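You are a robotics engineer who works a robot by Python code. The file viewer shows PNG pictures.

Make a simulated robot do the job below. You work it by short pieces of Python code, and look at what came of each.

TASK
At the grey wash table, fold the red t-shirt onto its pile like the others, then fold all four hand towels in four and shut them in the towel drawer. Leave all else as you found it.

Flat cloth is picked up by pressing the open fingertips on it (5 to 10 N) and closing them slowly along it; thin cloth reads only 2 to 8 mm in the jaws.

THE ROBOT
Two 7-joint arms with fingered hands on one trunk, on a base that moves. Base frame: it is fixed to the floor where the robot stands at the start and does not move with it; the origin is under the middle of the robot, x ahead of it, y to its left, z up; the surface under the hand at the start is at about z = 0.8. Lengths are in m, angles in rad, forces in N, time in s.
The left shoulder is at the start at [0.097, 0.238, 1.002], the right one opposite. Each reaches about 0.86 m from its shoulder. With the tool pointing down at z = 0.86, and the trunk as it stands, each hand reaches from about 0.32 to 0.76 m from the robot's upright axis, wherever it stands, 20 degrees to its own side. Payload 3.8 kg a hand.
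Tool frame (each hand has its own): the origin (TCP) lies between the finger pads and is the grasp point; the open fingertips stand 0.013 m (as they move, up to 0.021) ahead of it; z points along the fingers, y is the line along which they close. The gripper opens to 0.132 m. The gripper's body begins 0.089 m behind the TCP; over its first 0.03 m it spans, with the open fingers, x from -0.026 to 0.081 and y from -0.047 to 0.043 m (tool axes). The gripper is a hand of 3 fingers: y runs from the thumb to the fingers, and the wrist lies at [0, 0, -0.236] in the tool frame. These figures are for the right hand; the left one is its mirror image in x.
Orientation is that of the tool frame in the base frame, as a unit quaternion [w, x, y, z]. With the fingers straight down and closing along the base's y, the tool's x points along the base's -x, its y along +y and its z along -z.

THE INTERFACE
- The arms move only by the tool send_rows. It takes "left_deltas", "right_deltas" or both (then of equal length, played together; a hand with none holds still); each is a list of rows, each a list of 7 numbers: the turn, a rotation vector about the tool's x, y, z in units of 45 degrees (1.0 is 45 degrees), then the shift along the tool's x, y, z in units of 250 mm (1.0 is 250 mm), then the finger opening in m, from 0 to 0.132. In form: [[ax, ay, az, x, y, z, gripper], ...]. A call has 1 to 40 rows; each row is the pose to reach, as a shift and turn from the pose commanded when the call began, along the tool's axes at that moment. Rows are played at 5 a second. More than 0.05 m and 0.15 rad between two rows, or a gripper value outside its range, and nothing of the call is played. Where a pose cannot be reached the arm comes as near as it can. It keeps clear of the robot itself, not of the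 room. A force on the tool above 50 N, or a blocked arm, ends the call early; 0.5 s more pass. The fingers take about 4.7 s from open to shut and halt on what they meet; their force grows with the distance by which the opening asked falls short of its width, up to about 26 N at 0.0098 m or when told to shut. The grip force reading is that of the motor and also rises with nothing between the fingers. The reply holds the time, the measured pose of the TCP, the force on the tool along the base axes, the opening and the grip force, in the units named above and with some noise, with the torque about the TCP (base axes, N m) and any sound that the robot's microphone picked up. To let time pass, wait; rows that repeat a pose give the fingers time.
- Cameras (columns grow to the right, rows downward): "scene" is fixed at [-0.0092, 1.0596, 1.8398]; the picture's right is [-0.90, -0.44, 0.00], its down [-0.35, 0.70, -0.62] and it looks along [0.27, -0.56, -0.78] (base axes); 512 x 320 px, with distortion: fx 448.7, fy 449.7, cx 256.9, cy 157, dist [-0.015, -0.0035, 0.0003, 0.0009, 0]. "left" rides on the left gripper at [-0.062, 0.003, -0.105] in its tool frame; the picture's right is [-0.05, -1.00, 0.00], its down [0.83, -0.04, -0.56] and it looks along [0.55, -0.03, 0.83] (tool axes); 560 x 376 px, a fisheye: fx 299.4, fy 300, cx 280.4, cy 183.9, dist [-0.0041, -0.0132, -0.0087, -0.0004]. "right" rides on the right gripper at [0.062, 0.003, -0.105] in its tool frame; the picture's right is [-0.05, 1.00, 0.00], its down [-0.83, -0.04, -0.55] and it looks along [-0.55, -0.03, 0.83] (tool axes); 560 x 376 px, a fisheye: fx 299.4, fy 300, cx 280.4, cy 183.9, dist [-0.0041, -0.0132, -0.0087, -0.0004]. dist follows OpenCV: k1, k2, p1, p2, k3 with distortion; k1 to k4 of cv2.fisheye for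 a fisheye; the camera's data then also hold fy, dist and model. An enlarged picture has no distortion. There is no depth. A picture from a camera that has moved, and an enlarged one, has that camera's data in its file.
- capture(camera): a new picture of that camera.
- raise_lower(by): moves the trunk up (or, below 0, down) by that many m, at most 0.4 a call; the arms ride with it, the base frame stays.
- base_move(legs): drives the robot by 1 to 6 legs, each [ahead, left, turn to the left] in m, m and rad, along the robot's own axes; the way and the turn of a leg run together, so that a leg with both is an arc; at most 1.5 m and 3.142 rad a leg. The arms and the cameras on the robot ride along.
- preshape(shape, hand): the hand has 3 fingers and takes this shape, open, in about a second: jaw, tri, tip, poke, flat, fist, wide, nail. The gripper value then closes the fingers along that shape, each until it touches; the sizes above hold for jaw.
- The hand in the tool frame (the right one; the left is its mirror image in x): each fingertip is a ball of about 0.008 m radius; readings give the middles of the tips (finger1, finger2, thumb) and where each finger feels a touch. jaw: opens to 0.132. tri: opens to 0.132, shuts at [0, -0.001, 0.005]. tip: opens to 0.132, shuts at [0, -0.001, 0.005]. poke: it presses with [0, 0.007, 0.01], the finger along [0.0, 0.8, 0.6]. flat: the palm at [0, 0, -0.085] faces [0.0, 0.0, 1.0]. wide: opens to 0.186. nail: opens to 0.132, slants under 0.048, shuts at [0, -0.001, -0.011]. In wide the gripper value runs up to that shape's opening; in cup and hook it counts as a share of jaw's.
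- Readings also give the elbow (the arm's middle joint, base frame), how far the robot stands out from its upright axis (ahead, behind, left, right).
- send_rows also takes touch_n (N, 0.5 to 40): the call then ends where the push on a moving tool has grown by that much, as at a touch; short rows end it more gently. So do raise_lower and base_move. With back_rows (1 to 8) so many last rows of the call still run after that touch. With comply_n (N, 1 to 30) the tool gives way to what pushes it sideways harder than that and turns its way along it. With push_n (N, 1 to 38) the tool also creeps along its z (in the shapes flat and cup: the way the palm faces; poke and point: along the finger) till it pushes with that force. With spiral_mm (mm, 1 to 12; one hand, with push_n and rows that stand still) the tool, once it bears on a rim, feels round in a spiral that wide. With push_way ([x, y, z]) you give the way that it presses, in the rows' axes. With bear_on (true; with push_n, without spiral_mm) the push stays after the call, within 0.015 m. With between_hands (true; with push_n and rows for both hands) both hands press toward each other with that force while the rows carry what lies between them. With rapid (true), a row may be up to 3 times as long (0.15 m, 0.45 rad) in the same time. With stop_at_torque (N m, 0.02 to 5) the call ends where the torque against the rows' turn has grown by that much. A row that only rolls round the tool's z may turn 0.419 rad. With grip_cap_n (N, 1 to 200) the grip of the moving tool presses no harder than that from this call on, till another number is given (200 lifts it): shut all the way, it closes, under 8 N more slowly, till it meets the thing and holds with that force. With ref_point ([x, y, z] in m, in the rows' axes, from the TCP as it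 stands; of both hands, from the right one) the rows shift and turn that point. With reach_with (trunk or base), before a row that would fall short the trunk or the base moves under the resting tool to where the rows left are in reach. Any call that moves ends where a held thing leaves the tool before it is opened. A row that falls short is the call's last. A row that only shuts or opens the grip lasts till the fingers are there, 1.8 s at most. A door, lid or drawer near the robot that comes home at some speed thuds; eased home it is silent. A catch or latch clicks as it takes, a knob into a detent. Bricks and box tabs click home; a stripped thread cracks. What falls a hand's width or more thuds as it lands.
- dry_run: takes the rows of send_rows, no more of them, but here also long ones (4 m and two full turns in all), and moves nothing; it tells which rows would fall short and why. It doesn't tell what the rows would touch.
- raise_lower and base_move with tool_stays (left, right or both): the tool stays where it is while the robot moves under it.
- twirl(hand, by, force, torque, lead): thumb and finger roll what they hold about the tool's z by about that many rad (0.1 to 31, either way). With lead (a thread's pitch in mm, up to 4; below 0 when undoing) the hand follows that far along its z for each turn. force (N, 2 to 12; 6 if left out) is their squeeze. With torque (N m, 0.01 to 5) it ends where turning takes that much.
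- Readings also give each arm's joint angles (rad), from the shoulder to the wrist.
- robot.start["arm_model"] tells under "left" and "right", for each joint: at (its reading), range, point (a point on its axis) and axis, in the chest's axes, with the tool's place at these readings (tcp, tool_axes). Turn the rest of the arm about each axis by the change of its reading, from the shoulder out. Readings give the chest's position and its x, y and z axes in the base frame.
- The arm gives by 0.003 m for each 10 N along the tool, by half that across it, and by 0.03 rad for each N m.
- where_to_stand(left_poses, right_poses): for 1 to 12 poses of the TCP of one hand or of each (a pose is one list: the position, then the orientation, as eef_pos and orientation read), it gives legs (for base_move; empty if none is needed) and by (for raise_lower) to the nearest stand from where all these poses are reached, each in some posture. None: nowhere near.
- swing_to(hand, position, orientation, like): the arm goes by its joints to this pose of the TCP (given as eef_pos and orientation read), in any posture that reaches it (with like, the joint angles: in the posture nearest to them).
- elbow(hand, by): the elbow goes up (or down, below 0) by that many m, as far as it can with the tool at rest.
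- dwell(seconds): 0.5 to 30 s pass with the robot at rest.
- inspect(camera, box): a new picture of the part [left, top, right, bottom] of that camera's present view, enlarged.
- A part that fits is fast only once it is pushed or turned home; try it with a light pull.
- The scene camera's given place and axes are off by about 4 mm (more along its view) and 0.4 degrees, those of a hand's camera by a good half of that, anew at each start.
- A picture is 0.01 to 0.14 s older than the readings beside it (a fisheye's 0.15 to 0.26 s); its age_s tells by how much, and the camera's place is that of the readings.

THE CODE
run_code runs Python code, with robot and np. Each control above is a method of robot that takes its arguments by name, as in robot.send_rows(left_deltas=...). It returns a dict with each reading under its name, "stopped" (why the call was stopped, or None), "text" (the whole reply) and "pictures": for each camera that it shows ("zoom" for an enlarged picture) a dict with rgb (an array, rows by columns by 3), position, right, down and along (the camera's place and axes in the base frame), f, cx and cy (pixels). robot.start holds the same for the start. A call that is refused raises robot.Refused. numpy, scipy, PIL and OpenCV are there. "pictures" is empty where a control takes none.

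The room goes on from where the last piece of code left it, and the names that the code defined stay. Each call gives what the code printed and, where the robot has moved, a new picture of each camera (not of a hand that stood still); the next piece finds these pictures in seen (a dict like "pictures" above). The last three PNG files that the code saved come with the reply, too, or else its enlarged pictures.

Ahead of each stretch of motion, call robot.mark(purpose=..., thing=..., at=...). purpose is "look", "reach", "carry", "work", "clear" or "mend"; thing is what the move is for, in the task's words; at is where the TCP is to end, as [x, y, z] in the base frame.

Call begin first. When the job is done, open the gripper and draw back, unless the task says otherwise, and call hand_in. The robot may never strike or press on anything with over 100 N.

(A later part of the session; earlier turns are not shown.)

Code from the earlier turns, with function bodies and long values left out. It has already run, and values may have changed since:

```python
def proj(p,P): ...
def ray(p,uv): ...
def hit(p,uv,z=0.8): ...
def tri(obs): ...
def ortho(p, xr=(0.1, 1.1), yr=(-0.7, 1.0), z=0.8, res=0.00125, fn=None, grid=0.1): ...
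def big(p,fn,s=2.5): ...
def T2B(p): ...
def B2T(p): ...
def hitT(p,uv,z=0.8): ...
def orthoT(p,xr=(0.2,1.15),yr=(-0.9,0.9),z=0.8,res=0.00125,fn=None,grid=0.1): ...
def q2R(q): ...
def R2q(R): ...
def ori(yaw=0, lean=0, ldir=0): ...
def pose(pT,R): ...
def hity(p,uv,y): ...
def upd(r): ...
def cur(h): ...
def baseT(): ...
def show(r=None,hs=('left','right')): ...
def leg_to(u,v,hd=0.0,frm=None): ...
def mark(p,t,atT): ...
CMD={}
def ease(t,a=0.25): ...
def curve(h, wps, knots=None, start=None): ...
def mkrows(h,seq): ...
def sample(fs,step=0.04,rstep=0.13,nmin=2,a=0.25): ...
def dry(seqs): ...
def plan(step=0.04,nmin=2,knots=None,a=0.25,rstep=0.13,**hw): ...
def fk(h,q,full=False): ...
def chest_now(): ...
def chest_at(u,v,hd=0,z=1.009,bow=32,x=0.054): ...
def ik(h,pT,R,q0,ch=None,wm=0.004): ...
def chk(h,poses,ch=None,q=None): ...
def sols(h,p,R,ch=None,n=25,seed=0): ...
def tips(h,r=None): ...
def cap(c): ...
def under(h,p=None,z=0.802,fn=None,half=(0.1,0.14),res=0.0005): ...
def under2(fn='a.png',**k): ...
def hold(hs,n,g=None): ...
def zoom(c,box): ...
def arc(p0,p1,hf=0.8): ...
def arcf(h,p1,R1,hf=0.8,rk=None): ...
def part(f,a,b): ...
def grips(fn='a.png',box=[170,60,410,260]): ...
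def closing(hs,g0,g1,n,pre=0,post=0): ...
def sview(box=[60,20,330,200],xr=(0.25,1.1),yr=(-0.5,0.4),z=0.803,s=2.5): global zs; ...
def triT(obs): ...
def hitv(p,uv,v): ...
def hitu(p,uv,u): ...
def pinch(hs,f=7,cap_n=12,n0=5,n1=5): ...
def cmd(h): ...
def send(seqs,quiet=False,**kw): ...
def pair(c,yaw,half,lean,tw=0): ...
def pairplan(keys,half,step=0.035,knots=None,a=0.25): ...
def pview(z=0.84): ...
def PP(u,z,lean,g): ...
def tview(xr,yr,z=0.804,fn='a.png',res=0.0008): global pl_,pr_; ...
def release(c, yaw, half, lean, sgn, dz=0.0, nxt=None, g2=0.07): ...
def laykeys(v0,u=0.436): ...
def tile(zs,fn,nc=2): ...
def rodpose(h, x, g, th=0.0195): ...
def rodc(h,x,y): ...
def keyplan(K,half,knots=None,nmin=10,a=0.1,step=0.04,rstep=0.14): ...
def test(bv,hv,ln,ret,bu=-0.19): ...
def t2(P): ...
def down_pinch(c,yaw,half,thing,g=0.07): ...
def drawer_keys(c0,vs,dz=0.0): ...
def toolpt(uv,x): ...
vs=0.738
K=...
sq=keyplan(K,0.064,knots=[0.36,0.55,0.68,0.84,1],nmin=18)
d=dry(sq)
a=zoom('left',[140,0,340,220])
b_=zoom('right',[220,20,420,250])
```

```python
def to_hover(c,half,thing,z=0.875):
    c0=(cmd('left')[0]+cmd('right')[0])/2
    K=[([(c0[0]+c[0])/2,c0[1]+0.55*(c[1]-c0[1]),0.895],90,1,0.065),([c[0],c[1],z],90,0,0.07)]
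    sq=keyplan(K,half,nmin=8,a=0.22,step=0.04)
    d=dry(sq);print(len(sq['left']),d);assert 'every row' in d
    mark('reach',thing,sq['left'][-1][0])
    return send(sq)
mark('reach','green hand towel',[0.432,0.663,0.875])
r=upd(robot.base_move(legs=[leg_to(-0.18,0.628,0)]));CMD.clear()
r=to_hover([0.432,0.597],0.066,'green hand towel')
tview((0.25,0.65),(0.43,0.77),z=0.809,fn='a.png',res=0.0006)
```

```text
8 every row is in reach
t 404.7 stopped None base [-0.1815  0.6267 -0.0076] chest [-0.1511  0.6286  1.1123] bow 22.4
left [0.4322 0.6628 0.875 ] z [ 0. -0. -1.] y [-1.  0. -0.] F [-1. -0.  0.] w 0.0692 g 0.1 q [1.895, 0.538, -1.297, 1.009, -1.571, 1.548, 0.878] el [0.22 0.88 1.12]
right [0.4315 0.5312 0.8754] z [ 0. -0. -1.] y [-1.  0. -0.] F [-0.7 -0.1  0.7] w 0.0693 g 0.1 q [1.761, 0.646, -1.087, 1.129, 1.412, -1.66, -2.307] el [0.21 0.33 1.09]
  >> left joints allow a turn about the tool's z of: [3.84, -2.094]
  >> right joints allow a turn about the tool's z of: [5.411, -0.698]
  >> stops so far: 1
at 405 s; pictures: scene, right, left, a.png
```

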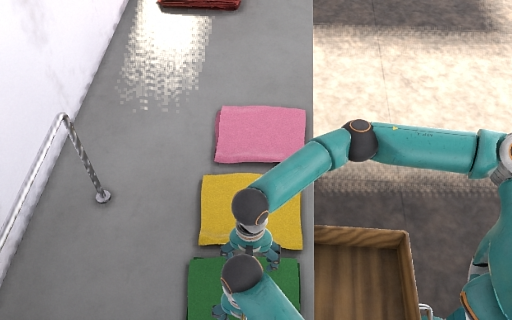

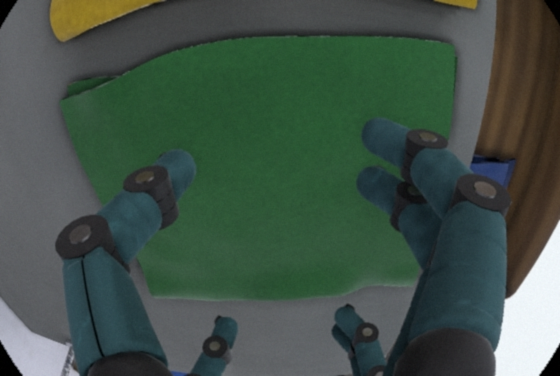

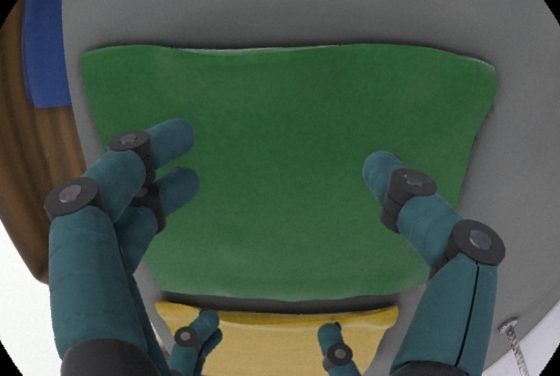

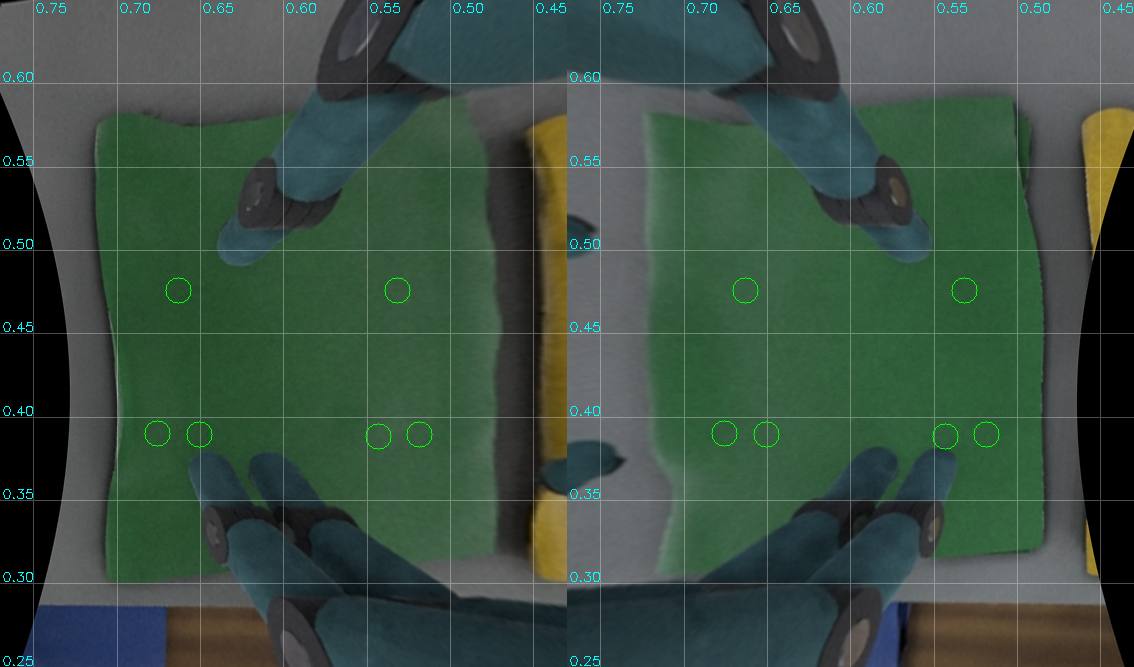

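```python
r=down_pinch([0.438,0.594,0.824],94,0.064,'green hand towel')
grips()
```

```text
every row is in reach
left z 0.82 F [-0.7, 0.7, 7.7] T [0.01 0.04 0.01]
right z 0.8185 F [0.9, -0.2, 5.4] T [ 0.02  0.11 -0.01]
t 412.2 stopped None base [-0.1814  0.6266 -0.0076] chest [-0.1516  0.6286  1.1118] bow 22.4
left [0.4334 0.6572 0.8216] z [ 0.   -0.01 -1.  ] y [-1.   -0.07 -0.  ] F [-0.8 -0.7  6.5] w 0.007 g 12.1 q [1.829, 0.482, -1.326, 0.953, -1.611, 1.466, 0.93] el [0.22 0.86 1.09]
right [0.4419 0.5309 0.8183] z [-0.  0. -1.] y [-1.   -0.07  0.  ] F [-0.6  0.8  6.5] w 0.0098 g 12.2 q [1.712, 0.588, -1.147, 1.018, 1.391, -1.55, -2.44] el [0.21 0.34 1.07]
  >> left_mean force: [-0.58, -0.99, 6.42]
  >> right_mean force: [-0.9, 0.58, 6.42]
  >> left joints allow a turn about the tool's z of: [3.84, -2.094]
  >> right joints allow a turn about the tool's z of: [5.585, -0.524]
  >> stops so far: 1
at 412 s; pictures: scene, right, left, a.png
```

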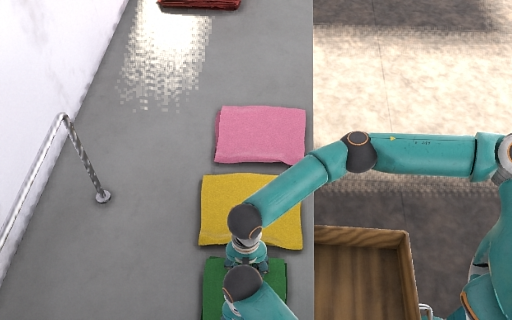

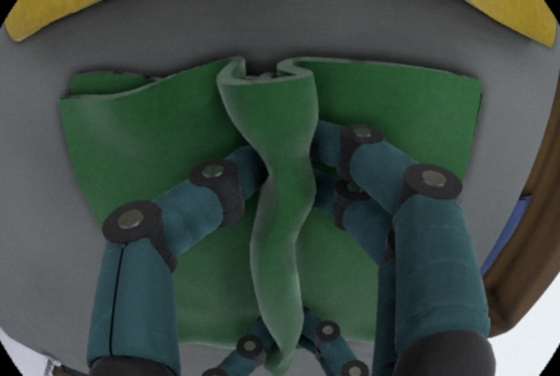

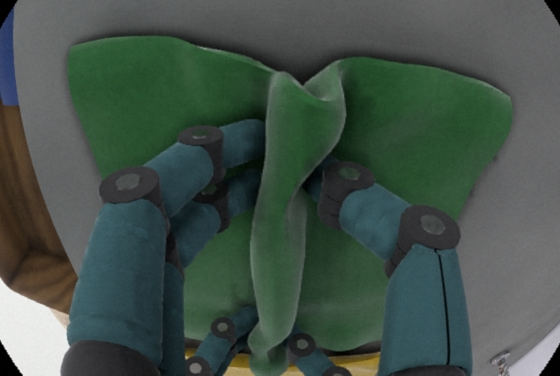

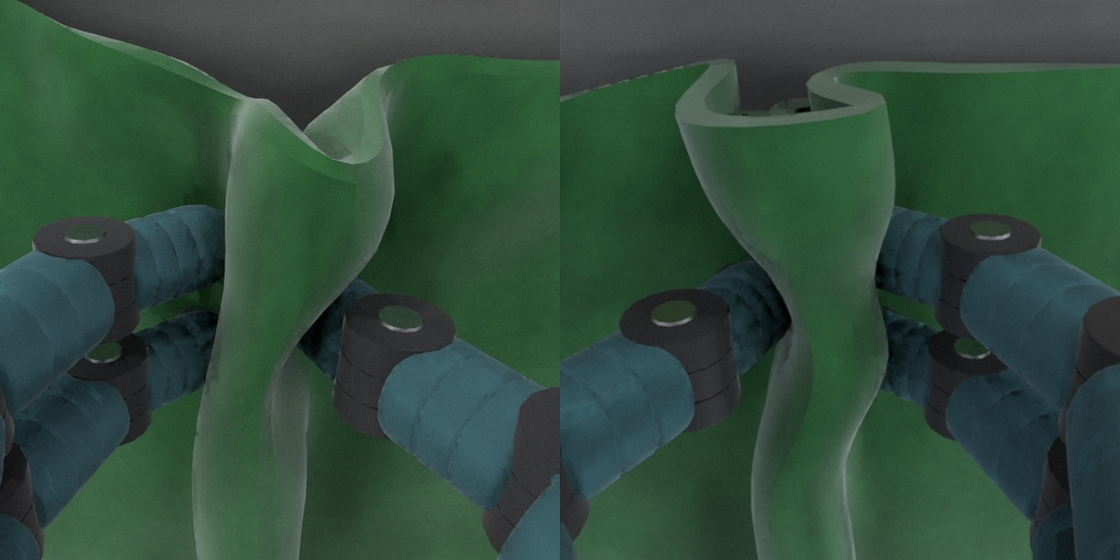

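```python
c0=(cmd('left')[0]+cmd('right')[0])/2
sq=pairplan([(c0,94,0),([0.436,0.595,0.90],93,0),([0.395,0.62,0.955],90,0)],0.064,step=0.025,a=0.25)
d=dry(sq);print(len(sq['left']),d);assert 'every row' in d
mark('work','green hand towel',sq['left'][-1][0])
r=send(sq)
grips(box=[150,0,410,260])
```

```text
9 every row is in reach
t 414.6 stopped None base [-0.1814  0.6266 -0.0076] chest [-0.1508  0.6287  1.112 ] bow 22.4
left [0.3954 0.6833 0.951 ] z [ 0.  0. -1.] y [-1.   -0.01 -0.  ] F [-0.6 -0.7 -0.1] w 0.0066 g 12.4 q [1.969, 0.7, -1.241, 1.272, -1.499, 1.67, 1.023] el [0.21 0.92 1.16]
right [0.3953 0.5556 0.9513] z [-0. -0. -1.] y [-1. -0.  0.] F [ 0.1  1.1 -0.4] w 0.0092 g 12.1 q [1.864, 0.686, -1.054, 1.286, 1.51, -1.784, -2.154] el [0.21 0.33 1.13]
  >> left joints allow a turn about the tool's z of: [4.014, -1.92]
  >> right joints allow a turn about the tool's z of: [5.061, -0.698]
  >> stops so far: 1
at 415 s; pictures: scene, right, left, a.png
```

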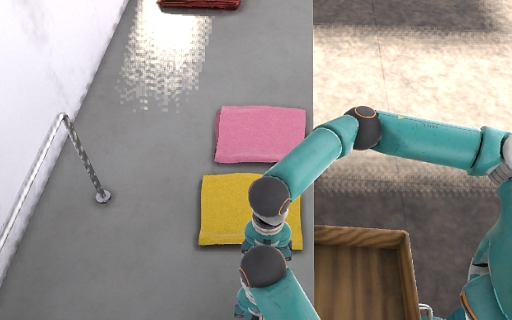

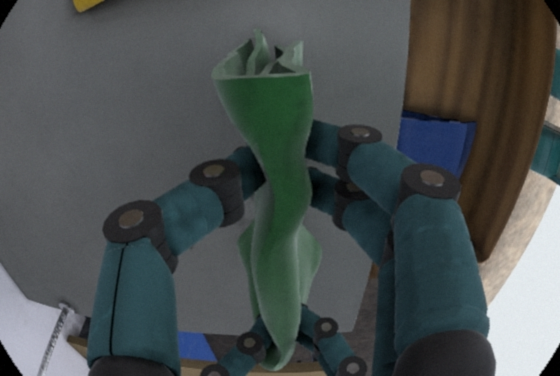

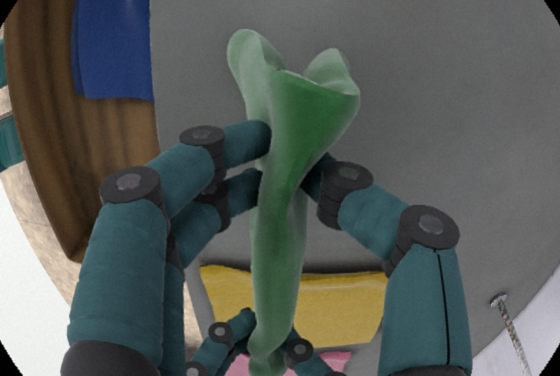

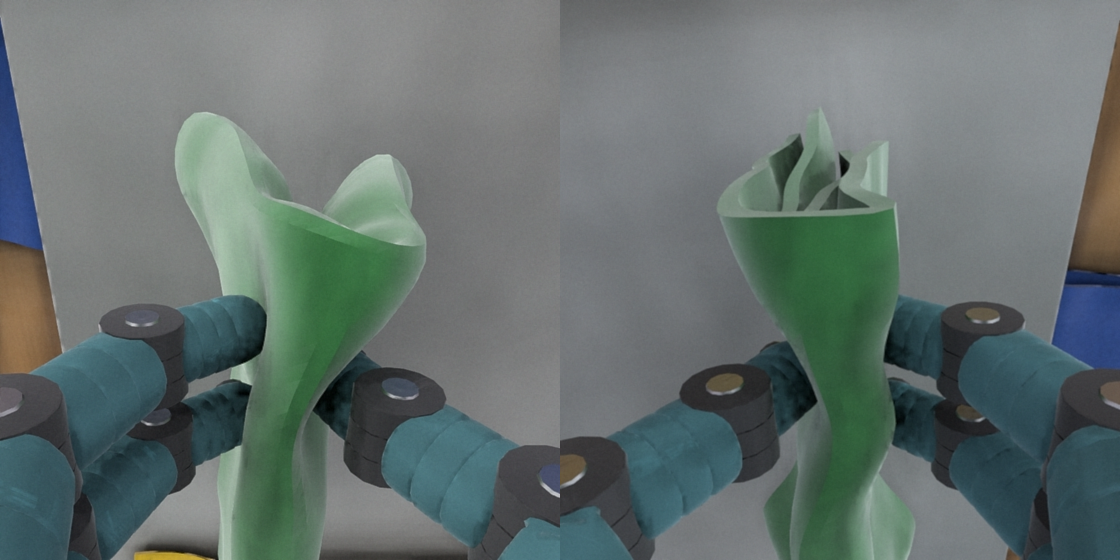

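```python
def stack_keys(c0,vs):
    return [(c0,90,0),([0.245,c0[1]+0.7*(vs-c0[1]),0.94],90,-1),([0.15,vs,0.88],90,-12),([0.13,vs,0.827],90,-22),([0.149,vs,0.791],90,-22),([0.178,vs,0.762],90,-14),([0.205,vs,0.744],90,-4)]
c0=(cmd('left')[0]+cmd('right')[0])/2
vs=0.735
sq=pairplan(stack_keys(c0,vs),0.064,step=0.032,a=0.2,knots=[0.27,0.48,0.62,0.73,0.86,1])
d=dry(sq);print(len(sq['left']),d);assert 'every row' in d
mark('carry','green hand towel',sq['left'][-1][0])
r=send(sq)
grips(box=[150,0,410,260])
tview((0.0,0.32),(0.56,0.92),z=0.715,fn='b.png',res=0.0006)
```

```text
25 every row is in reach
t 421.6 stopped None base [-0.1814  0.6266 -0.0076] chest [-0.1509  0.6286  1.1121] bow 22.4
left [0.205  0.8009 0.7443] z [-0.07  0.01 -1.  ] y [-1.    0.01  0.07] F [-0.7 -0.8  0.2] w 0.0064 g 12.0 q [1.452, 1.107, -1.36, 2.1, -1.805, 1.358, 1.34] el [0.14 1.07 1.06]
right [0.2058 0.6719 0.7433] z [-0.07  0.01 -1.  ] y [-1.   -0.    0.07] F [-0.6  0.9  0.2] w 0.0086 g 11.9 q [1.595, 0.454, -1.346, 1.703, 1.311, -1.489, -1.564] el [0.2  0.37 1.01]
  >> left joints allow a turn about the tool's z of: [4.363, -1.745]
  >> right joints allow a turn about the tool's z of: [4.712, -1.396]
  >> stops so far: 1
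at 422 s; pictures: scene, right, left, a.png, b.png
```

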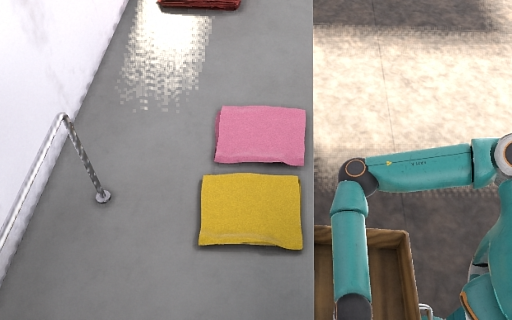

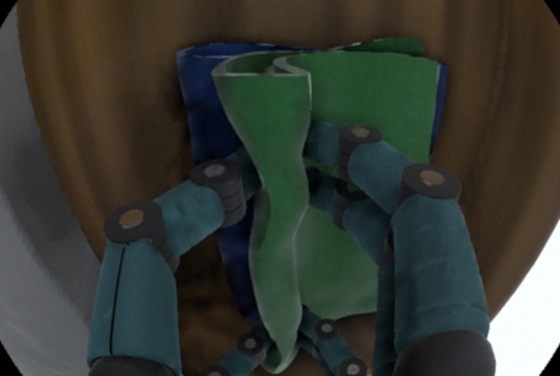

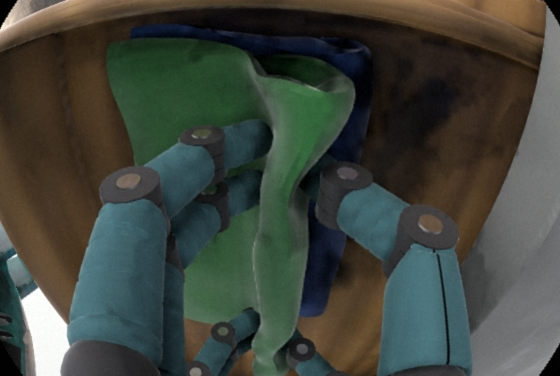

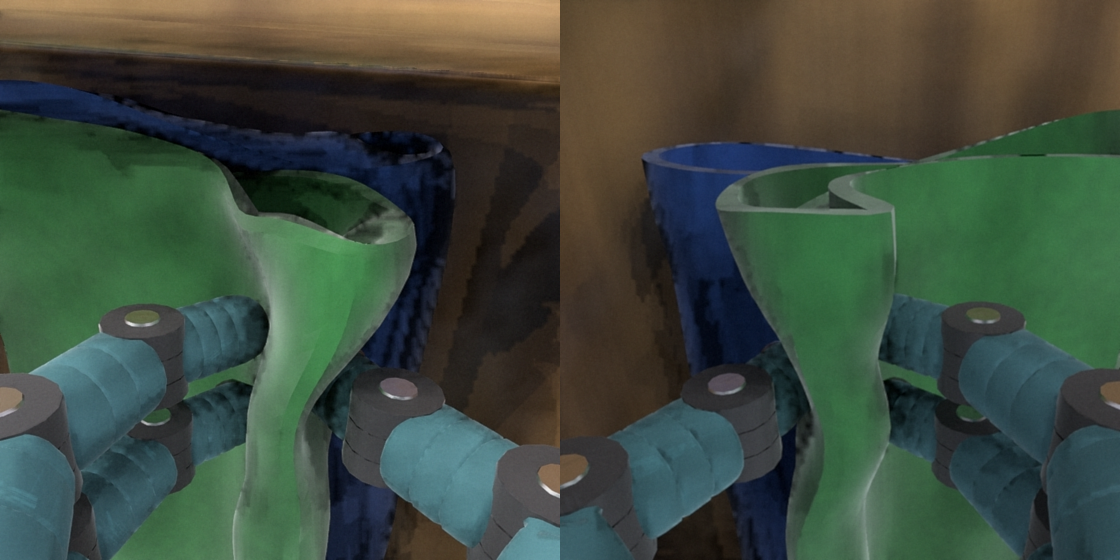

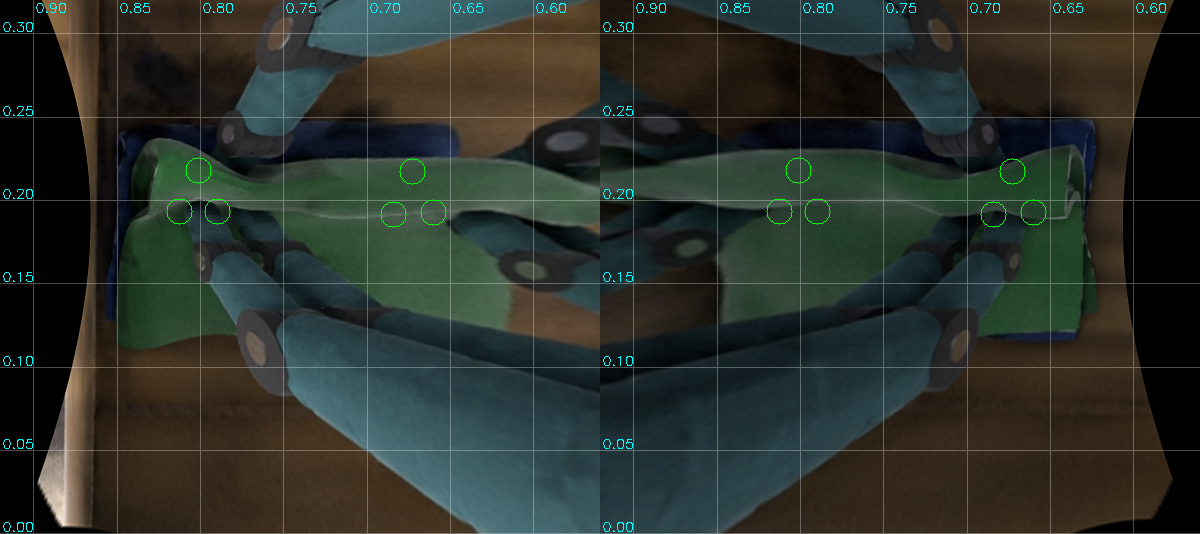

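```python
K=[([0.214,vs,0.743],90,8,0.04),([0.229,vs,0.746],90,21,0.04),([0.226,vs,0.78],90,19,0.04),([0.215,vs-0.012,0.83],90,11,0.045),([0.21,vs-0.04,0.88],90,3,0.055)]
sq=keyplan(K,0.064,knots=[0.36,0.55,0.68,0.84,1],nmin=17)
d=dry(sq);print(len(sq['left']),d);assert 'every row' in d
mark('clear','green hand towel',sq['left'][-1][0])
r=send(sq)
a=zoom('left',[140,0,340,220]);b_=zoom('right',[200,40,420,280]);tile([a,b_],'a.png')
tview((0.0,0.32),(0.56,0.92),z=0.725,fn='b.png',res=0.0006)
```

```text
17 every row is in reach
t 425.5 stopped None base [-0.1815  0.6267 -0.0076] chest [-0.1513  0.6288  1.1127] bow 22.3
left [0.2098 0.7612 0.8806] z [ 0.05 -0.   -1.  ] y [-1.    0.01 -0.05] F [-0.6  0.2  0.1] w 0.0542 g 0.1 q [1.712, 1.122, -1.213, 2.258, -1.611, 1.531, 1.52] el [0.16 1.06 1.13]
right [0.2104 0.632  0.8789] z [ 0.06 -0.   -1.  ] y [-1.    0.   -0.06] F [-0.6 -0.3  0.6] w 0.0545 g 0.0 q [1.759, 0.637, -1.173, 1.997, 1.442, -1.679, -1.431] el [0.21 0.33 1.09]
  >> left joints allow a turn about the tool's z of: [4.538, -1.396]
  >> right joints allow a turn about the tool's z of: [4.363, -1.571]
  >> stops so far: 1
[(560, 560, 3), (560, 560, 3)]
at 425 s; pictures: scene, right, left, a.png, b.png
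```

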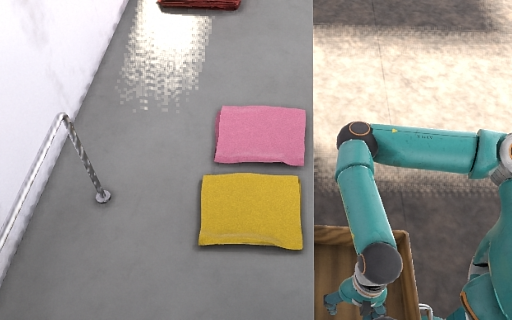

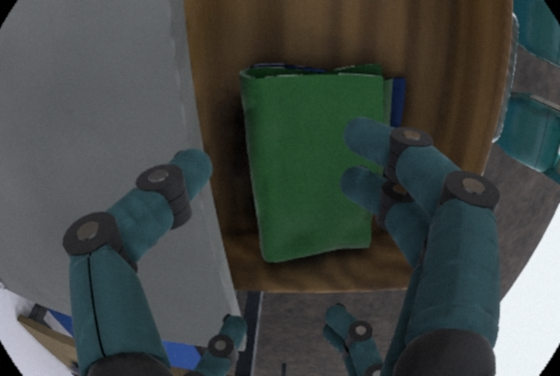

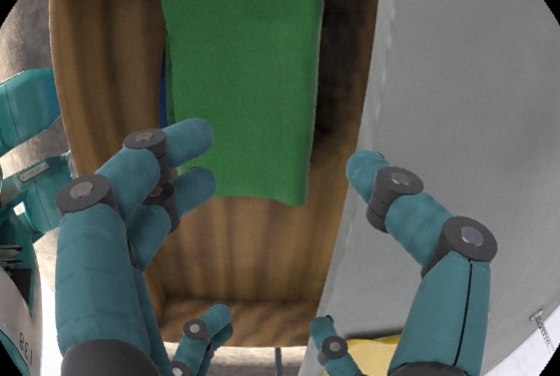

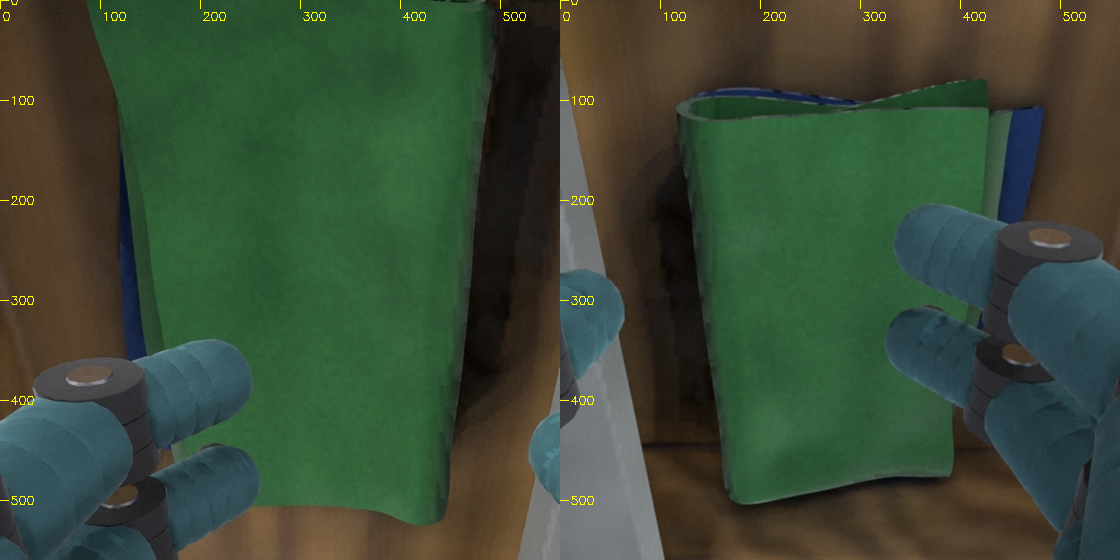

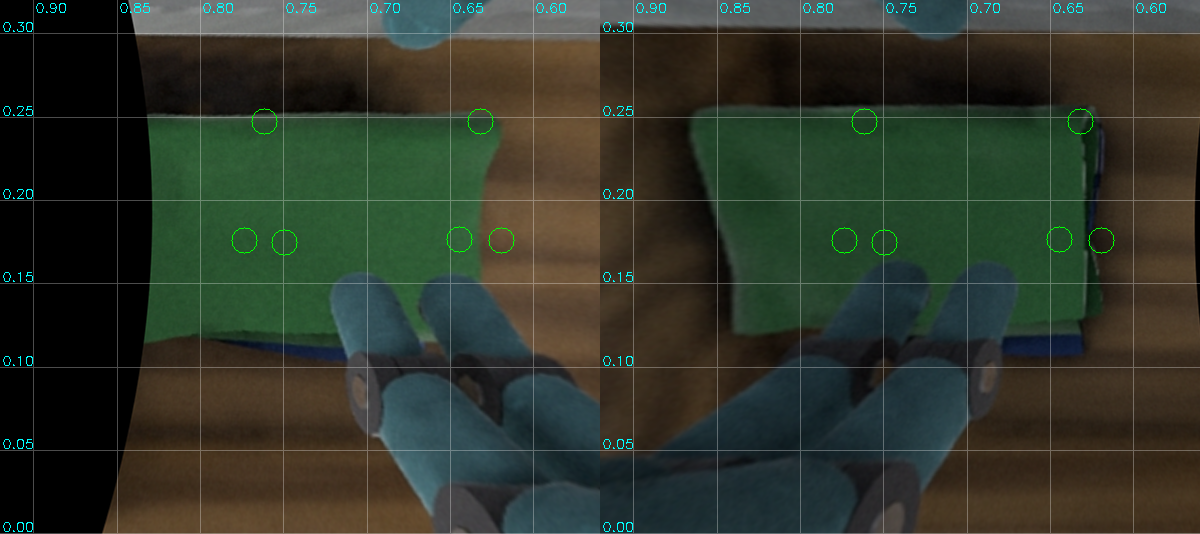

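```python
mark('reach','yellow hand towel',[0.436,0.41,0.875])
r=upd(robot.base_move(legs=[leg_to(-0.18,0.376,0)]));CMD.clear()
r=to_hover([0.436,0.345],0.065,'yellow hand towel')
tview((0.25,0.65),(0.17,0.51),z=0.809,fn='a.png',res=0.0006)
```

```text
9 every row is in reach
t 430.5 stopped None base [-0.1798  0.3811  0.0044] chest [-0.1489  0.3797  1.1128] bow 22.3
left [0.4358 0.4118 0.8752] z [-0. -0. -1.] y [-1.  0.  0.] F [-0.7  0.2  0.2] w 0.0688 g 0.1 q [1.887, 0.499, -1.26, 0.963, -1.607, 1.574, 0.86] el [0.22 0.62 1.11]
right [0.4362 0.2811 0.8748] z [ 0.  0. -1.] y [-1.  0.  0.] F [-0.1 -0.2  0.7] w 0.069 g 0.1 q [1.777, 0.665, -1.133, 1.127, 1.452, -1.632, -2.307] el [0.21 0.08 1.1 ]
  >> left joints allow a turn about the tool's z of: [3.84, -2.094]
  >> right joints allow a turn about the tool's z of: [5.411, -0.698]
  >> stops so far: 1
at 431 s; pictures: scene, right, left, a.png
```

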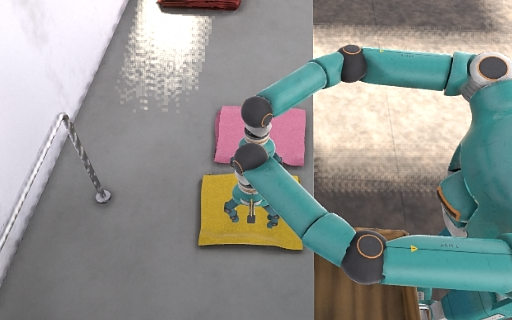

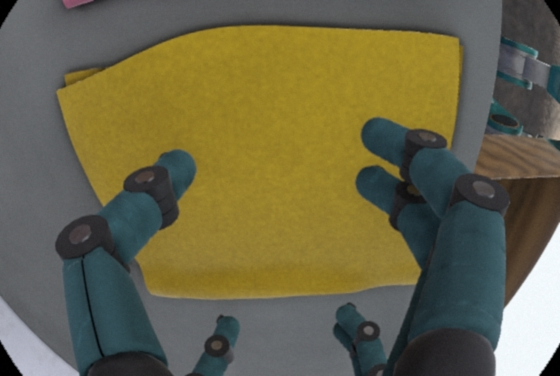

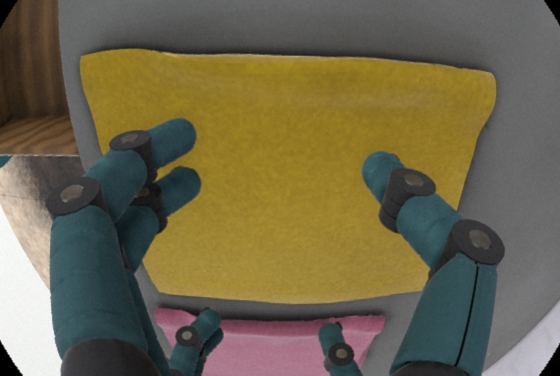

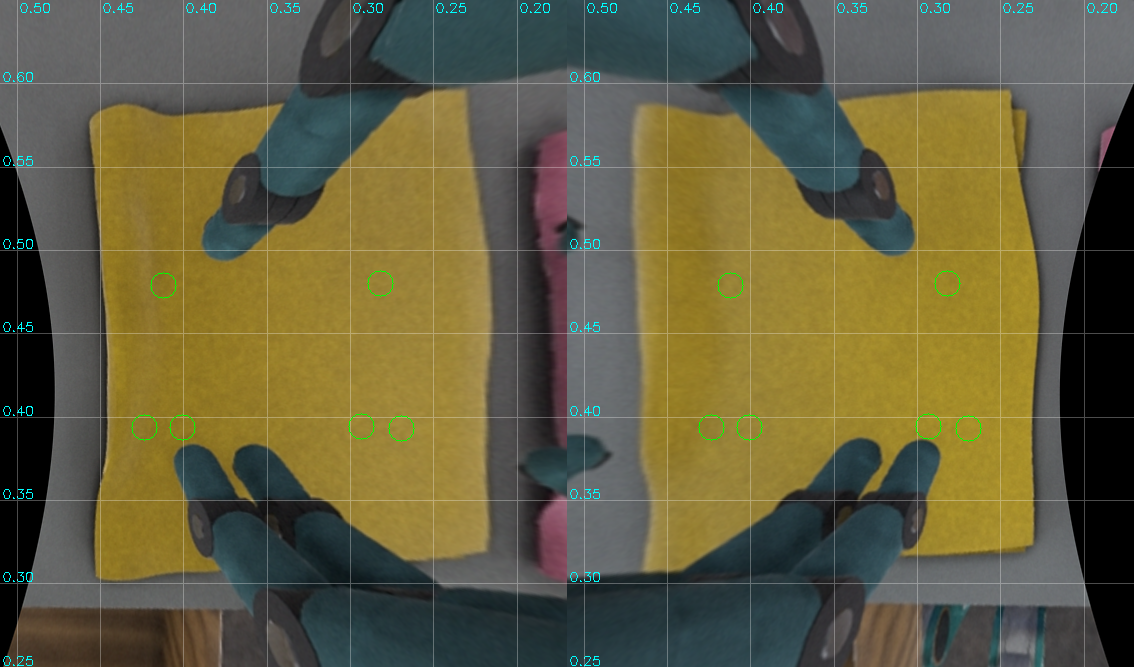

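```python
r=down_pinch([0.440,0.339,0.824],93.5,0.064,'yellow hand towel')
grips()
```

```text
every row is in reach
left z 0.8205 F [-0.3, -0.1, 6.0] T [-0.01 -0.01  0.01]
right z 0.8187 F [0.8, -0.5, 4.8] T [ 0.06  0.09 -0.01]
t 437.9 stopped None base [-0.1798  0.3811  0.0044] chest [-0.1503  0.3797  1.1133] bow 22.2
left [0.4354 0.4039 0.8205] z [-0. -0. -1.] y [-1.   -0.06  0.  ] F [-1.6 -1.   6.7] w 0.013 g 12.3 q [1.815, 0.438, -1.29, 0.902, -1.644, 1.487, 0.904] el [0.22 0.61 1.08]
right [0.4431 0.2771 0.8187] z [ 0.  0. -1.] y [-1.   -0.06 -0.  ] F [-0.6  0.4  7.5] w 0.0117 g 11.7 q [1.712, 0.621, -1.182, 1.047, 1.422, -1.529, -2.424] el [0.21 0.09 1.07]
  >> left_mean force: [-1.01, -1.43, 6.61]
  >> right_mean force: [-1.21, 0.36, 6.47]
  >> left joints allow a turn about the tool's z of: [3.84, -2.094]
  >> right joints allow a turn about the tool's z of: [6.283, -0.524]
  >> stops so far: 1
at 438 s; pictures: scene, right, left, a.png
```

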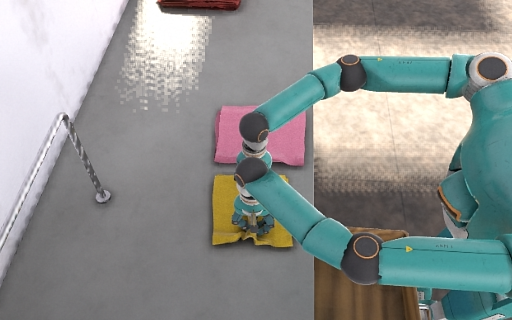

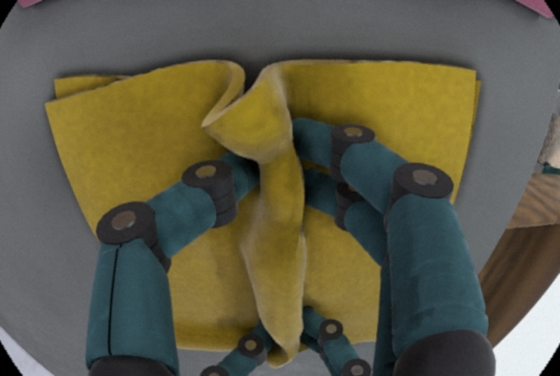

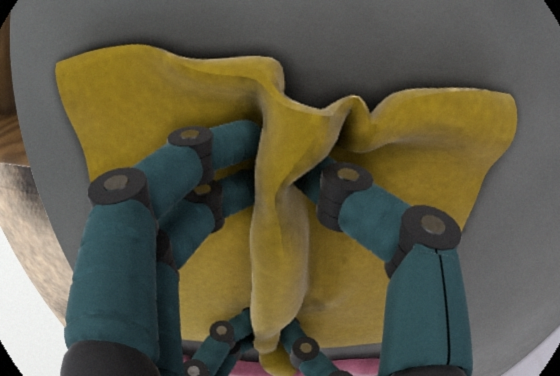

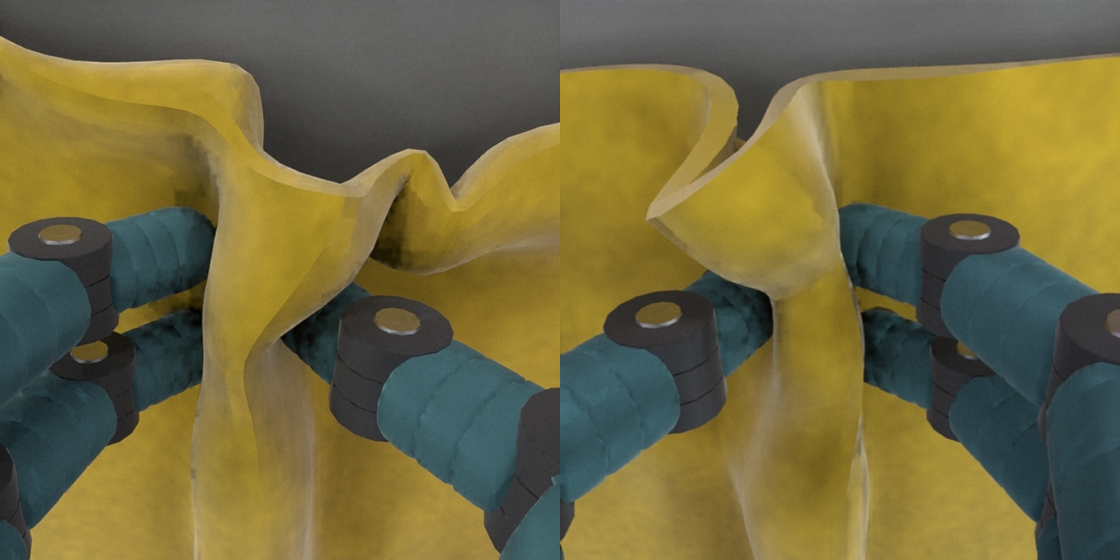

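```python
c0=(cmd('left')[0]+cmd('right')[0])/2
sq=pairplan([(c0,93.5,0),([0.438,0.341,0.90],93,0),([0.395,0.368,0.955],90,0)],0.064,step=0.025,a=0.25)
d=dry(sq);print(len(sq['left']),d);assert 'every row' in d
mark('work','yellow hand towel',sq['left'][-1][0])
r=send(sq)
grips(box=[150,0,410,260])
big(zoom('scene',[220,150,340,240]),'s.png',2)
```

```text
9 every row is in reach
t 440.2 stopped None base [-0.1798  0.3812  0.0044] chest [-0.1484  0.3799  1.1118] bow 22.4
left [0.3957 0.4317 0.9515] z [ 0.01 -0.   -1.  ] y [-1.   -0.   -0.01] F [-0.5 -0.1 -0.2] w 0.0099 g 12.0 q [1.951, 0.681, -1.197, 1.272, -1.531, 1.691, 1.023] el [0.22 0.67 1.15]
right [0.3956 0.3032 0.9518] z [-0.   -0.01 -1.  ] y [-1.  0.  0.] F [-0.2 -0.   0.3] w 0.011 g 12.6 q [1.883, 0.721, -1.098, 1.311, 1.552, -1.761, -2.136] el [0.21 0.07 1.13]
  >> left joints allow a turn about the tool's z of: [4.014, -1.92]
  >> right joints allow a turn about the tool's z of: [5.061, -0.873]
  >> stops so far: 1
at 441 s; pictures: scene, right, left, a.png, s.png
```

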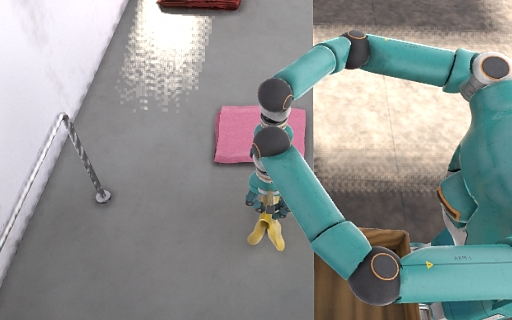

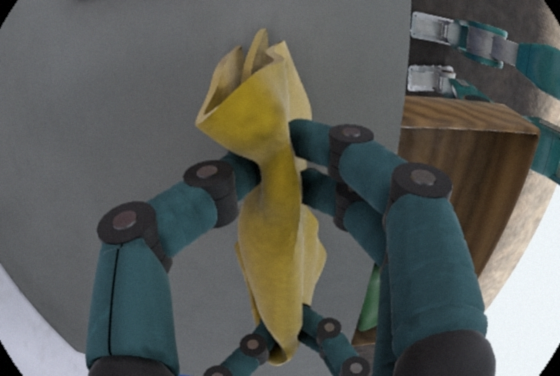

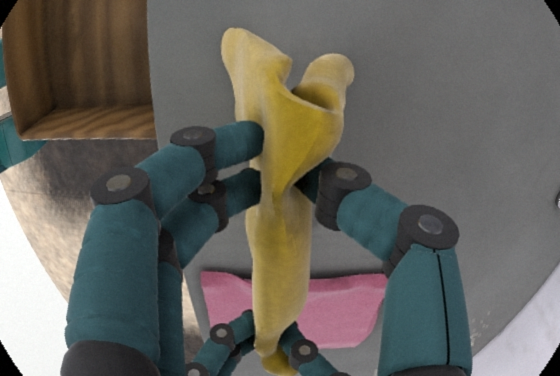

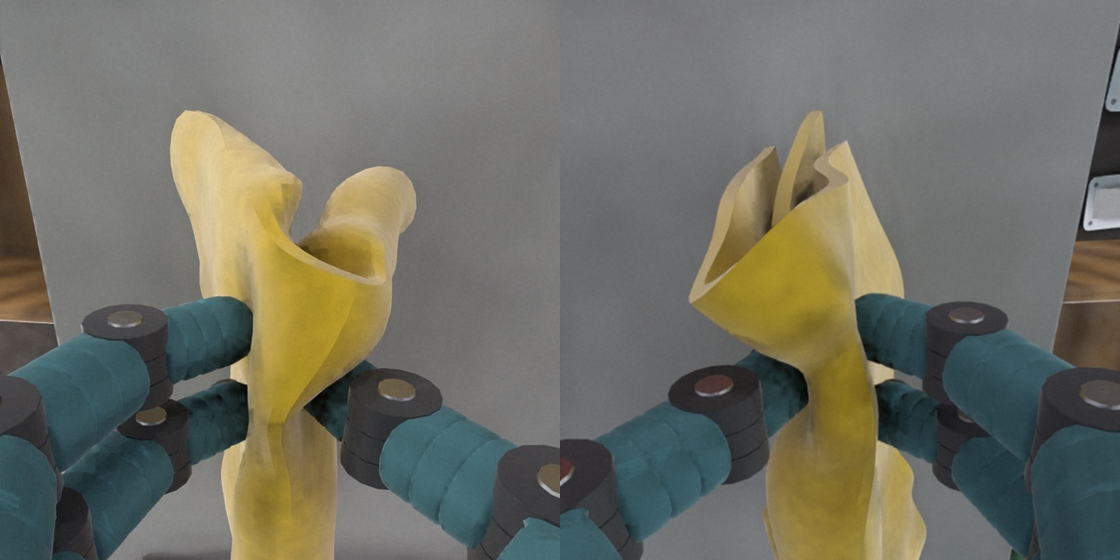

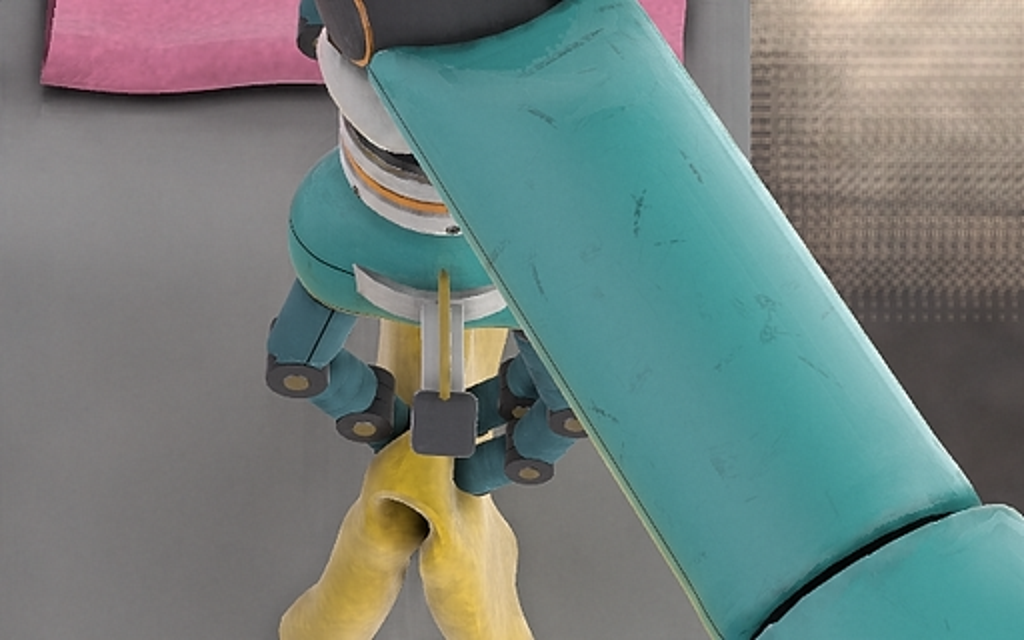

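```python
c0=(cmd('left')[0]+cmd('right')[0])/2
vs=0.497
keys=[(c0,90,0),([0.24,c0[1]+0.8*(vs-c0[1]),0.94],90,0),([0.13,vs,0.875],90,-8),([0.102,vs,0.812],90,-20),([0.12,vs,0.777],90,-22),([0.155,vs,0.741],90,-16),([0.196,vs,0.714],90,-8)]
sq=pairplan(keys,0.064,step=0.032,a=0.2,knots=[0.25,0.46,0.6,0.71,0.85,1])
d=dry(sq);print(len(sq['left']),d);assert 'every row' in d
mark('carry','yellow hand towel',sq['left'][-1][0])
r=send(sq)
grips(box=[150,0,410,260])
tview((0.0,0.32),(0.33,0.69),z=0.692,fn='b.png',res=0.0006)
```

```text
29 every row is in reach
t 448.5 stopped None base [-0.1798  0.3811  0.0044] chest [-0.1489  0.3798  1.1126] bow 22.3
left [0.1948 0.5631 0.7148] z [-0.15  0.01 -0.99] y [-0.99  0.    0.15] F [-0.8 -0.1  0.1] w 0.0097 g 11.9 q [1.368, 1.08, -1.346, 2.03, -1.798, 1.354, 1.267] el [0.13 0.83 1.04]
right [0.1967 0.4339 0.713 ] z [-0.14  0.   -0.99] y [-0.99 -0.01  0.14] F [-0.4 -0.2  0.6] w 0.0108 g 12.2 q [1.545, 0.401, -1.361, 1.611, 1.319, -1.463, -1.613] el [0.19 0.14 0.99]
  >> left joints allow a turn about the tool's z of: [4.189, -1.745]
  >> right joints allow a turn about the tool's z of: [4.887, -1.396]
  >> stops so far: 1
at 449 s; pictures: scene, right, left, a.png, b.png
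```

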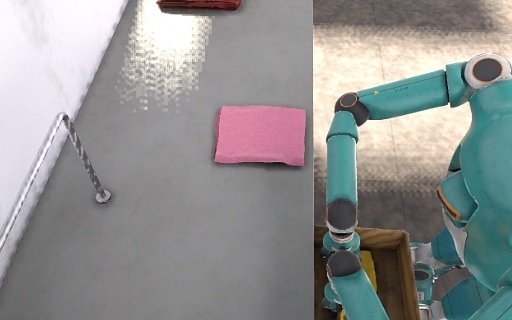

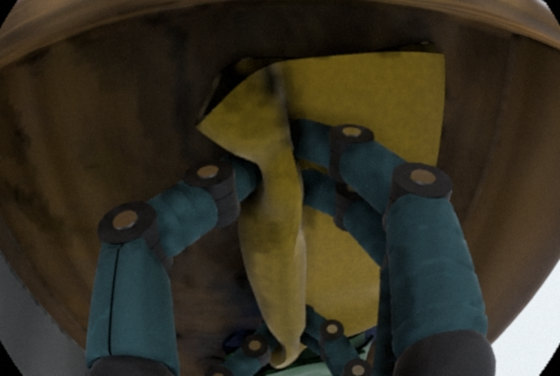

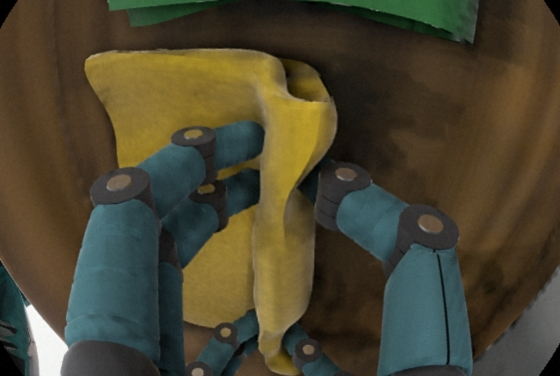

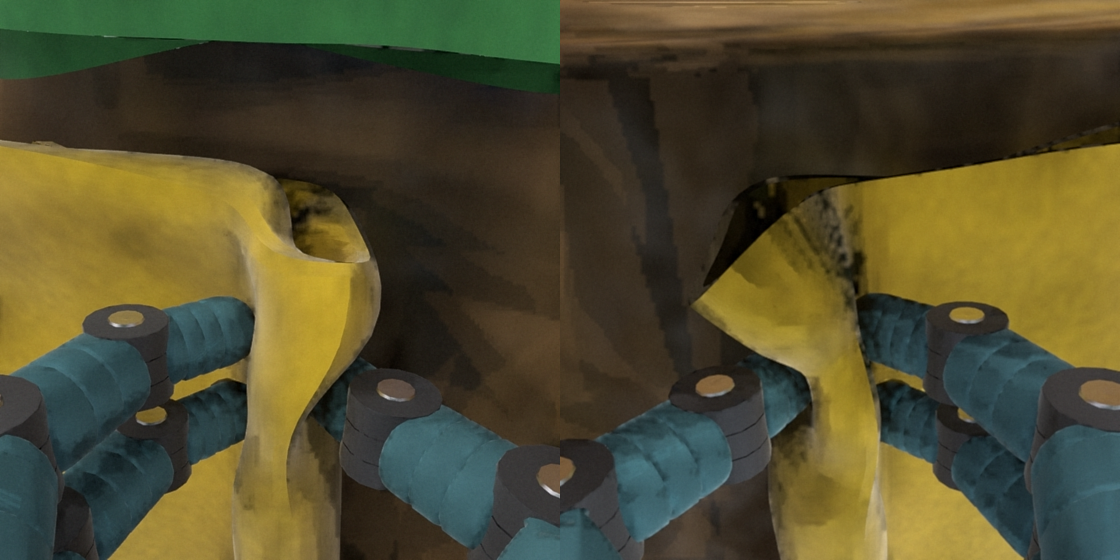

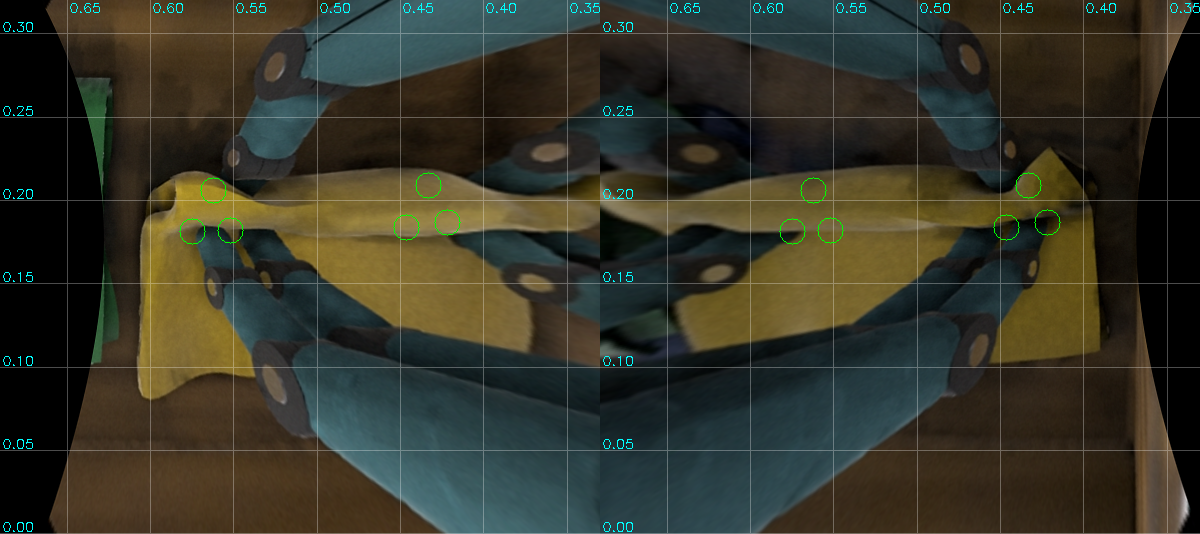

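```python
K=[([0.208,vs,0.712],90,3,0.04),([0.226,vs,0.715],90,18,0.04),([0.225,vs,0.75],90,17,0.04),([0.213,vs-0.005,0.81],90,10,0.045),([0.208,vs-0.022,0.875],90,3,0.055)]
sq=keyplan(K,0.064,knots=[0.36,0.55,0.68,0.84,1],nmin=18)
d=dry(sq);print(len(sq['left']),d);assert 'every row' in d
mark('clear','yellow hand towel',sq['left'][-1][0])
r=send(sq)
a=zoom('left',[140,0,340,220]);b_=zoom('right',[200,20,420,260]);tile([a,b_],'a.png')
tview((0.0,0.32),(0.33,0.69),z=0.70,fn='b.png',res=0.0006)
```

```text
18 every row is in reach
t 452.6 stopped None base [-0.1798  0.3811  0.0044] chest [-0.1488  0.3798  1.1123] bow 22.3
left [0.2077 0.5408 0.875 ] z [ 0.05  0.   -1.  ] y [-1.    0.   -0.05] F [-0.6  0.2  0.1] w 0.0542 g 0.1 q [1.63, 1.192, -1.154, 2.292, -1.628, 1.546, 1.468] el [0.14 0.83 1.12]
right [0.2082 0.4106 0.8743] z [ 0.06  0.   -1.  ] y [-1.   -0.   -0.06] F [-0.6  0.2  0.5] w 0.0545 g 0.1 q [1.775, 0.564, -1.189, 1.946, 1.429, -1.674, -1.403] el [0.22 0.11 1.08]
  >> left joints allow a turn about the tool's z of: [4.363, -1.571]
  >> right joints allow a turn about the tool's z of: [4.363, -1.571]
  >> stops so far: 1
[(560, 560, 3), (560, 560, 3)]
at 453 s; pictures: scene, right, left, a.png, b.png
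```

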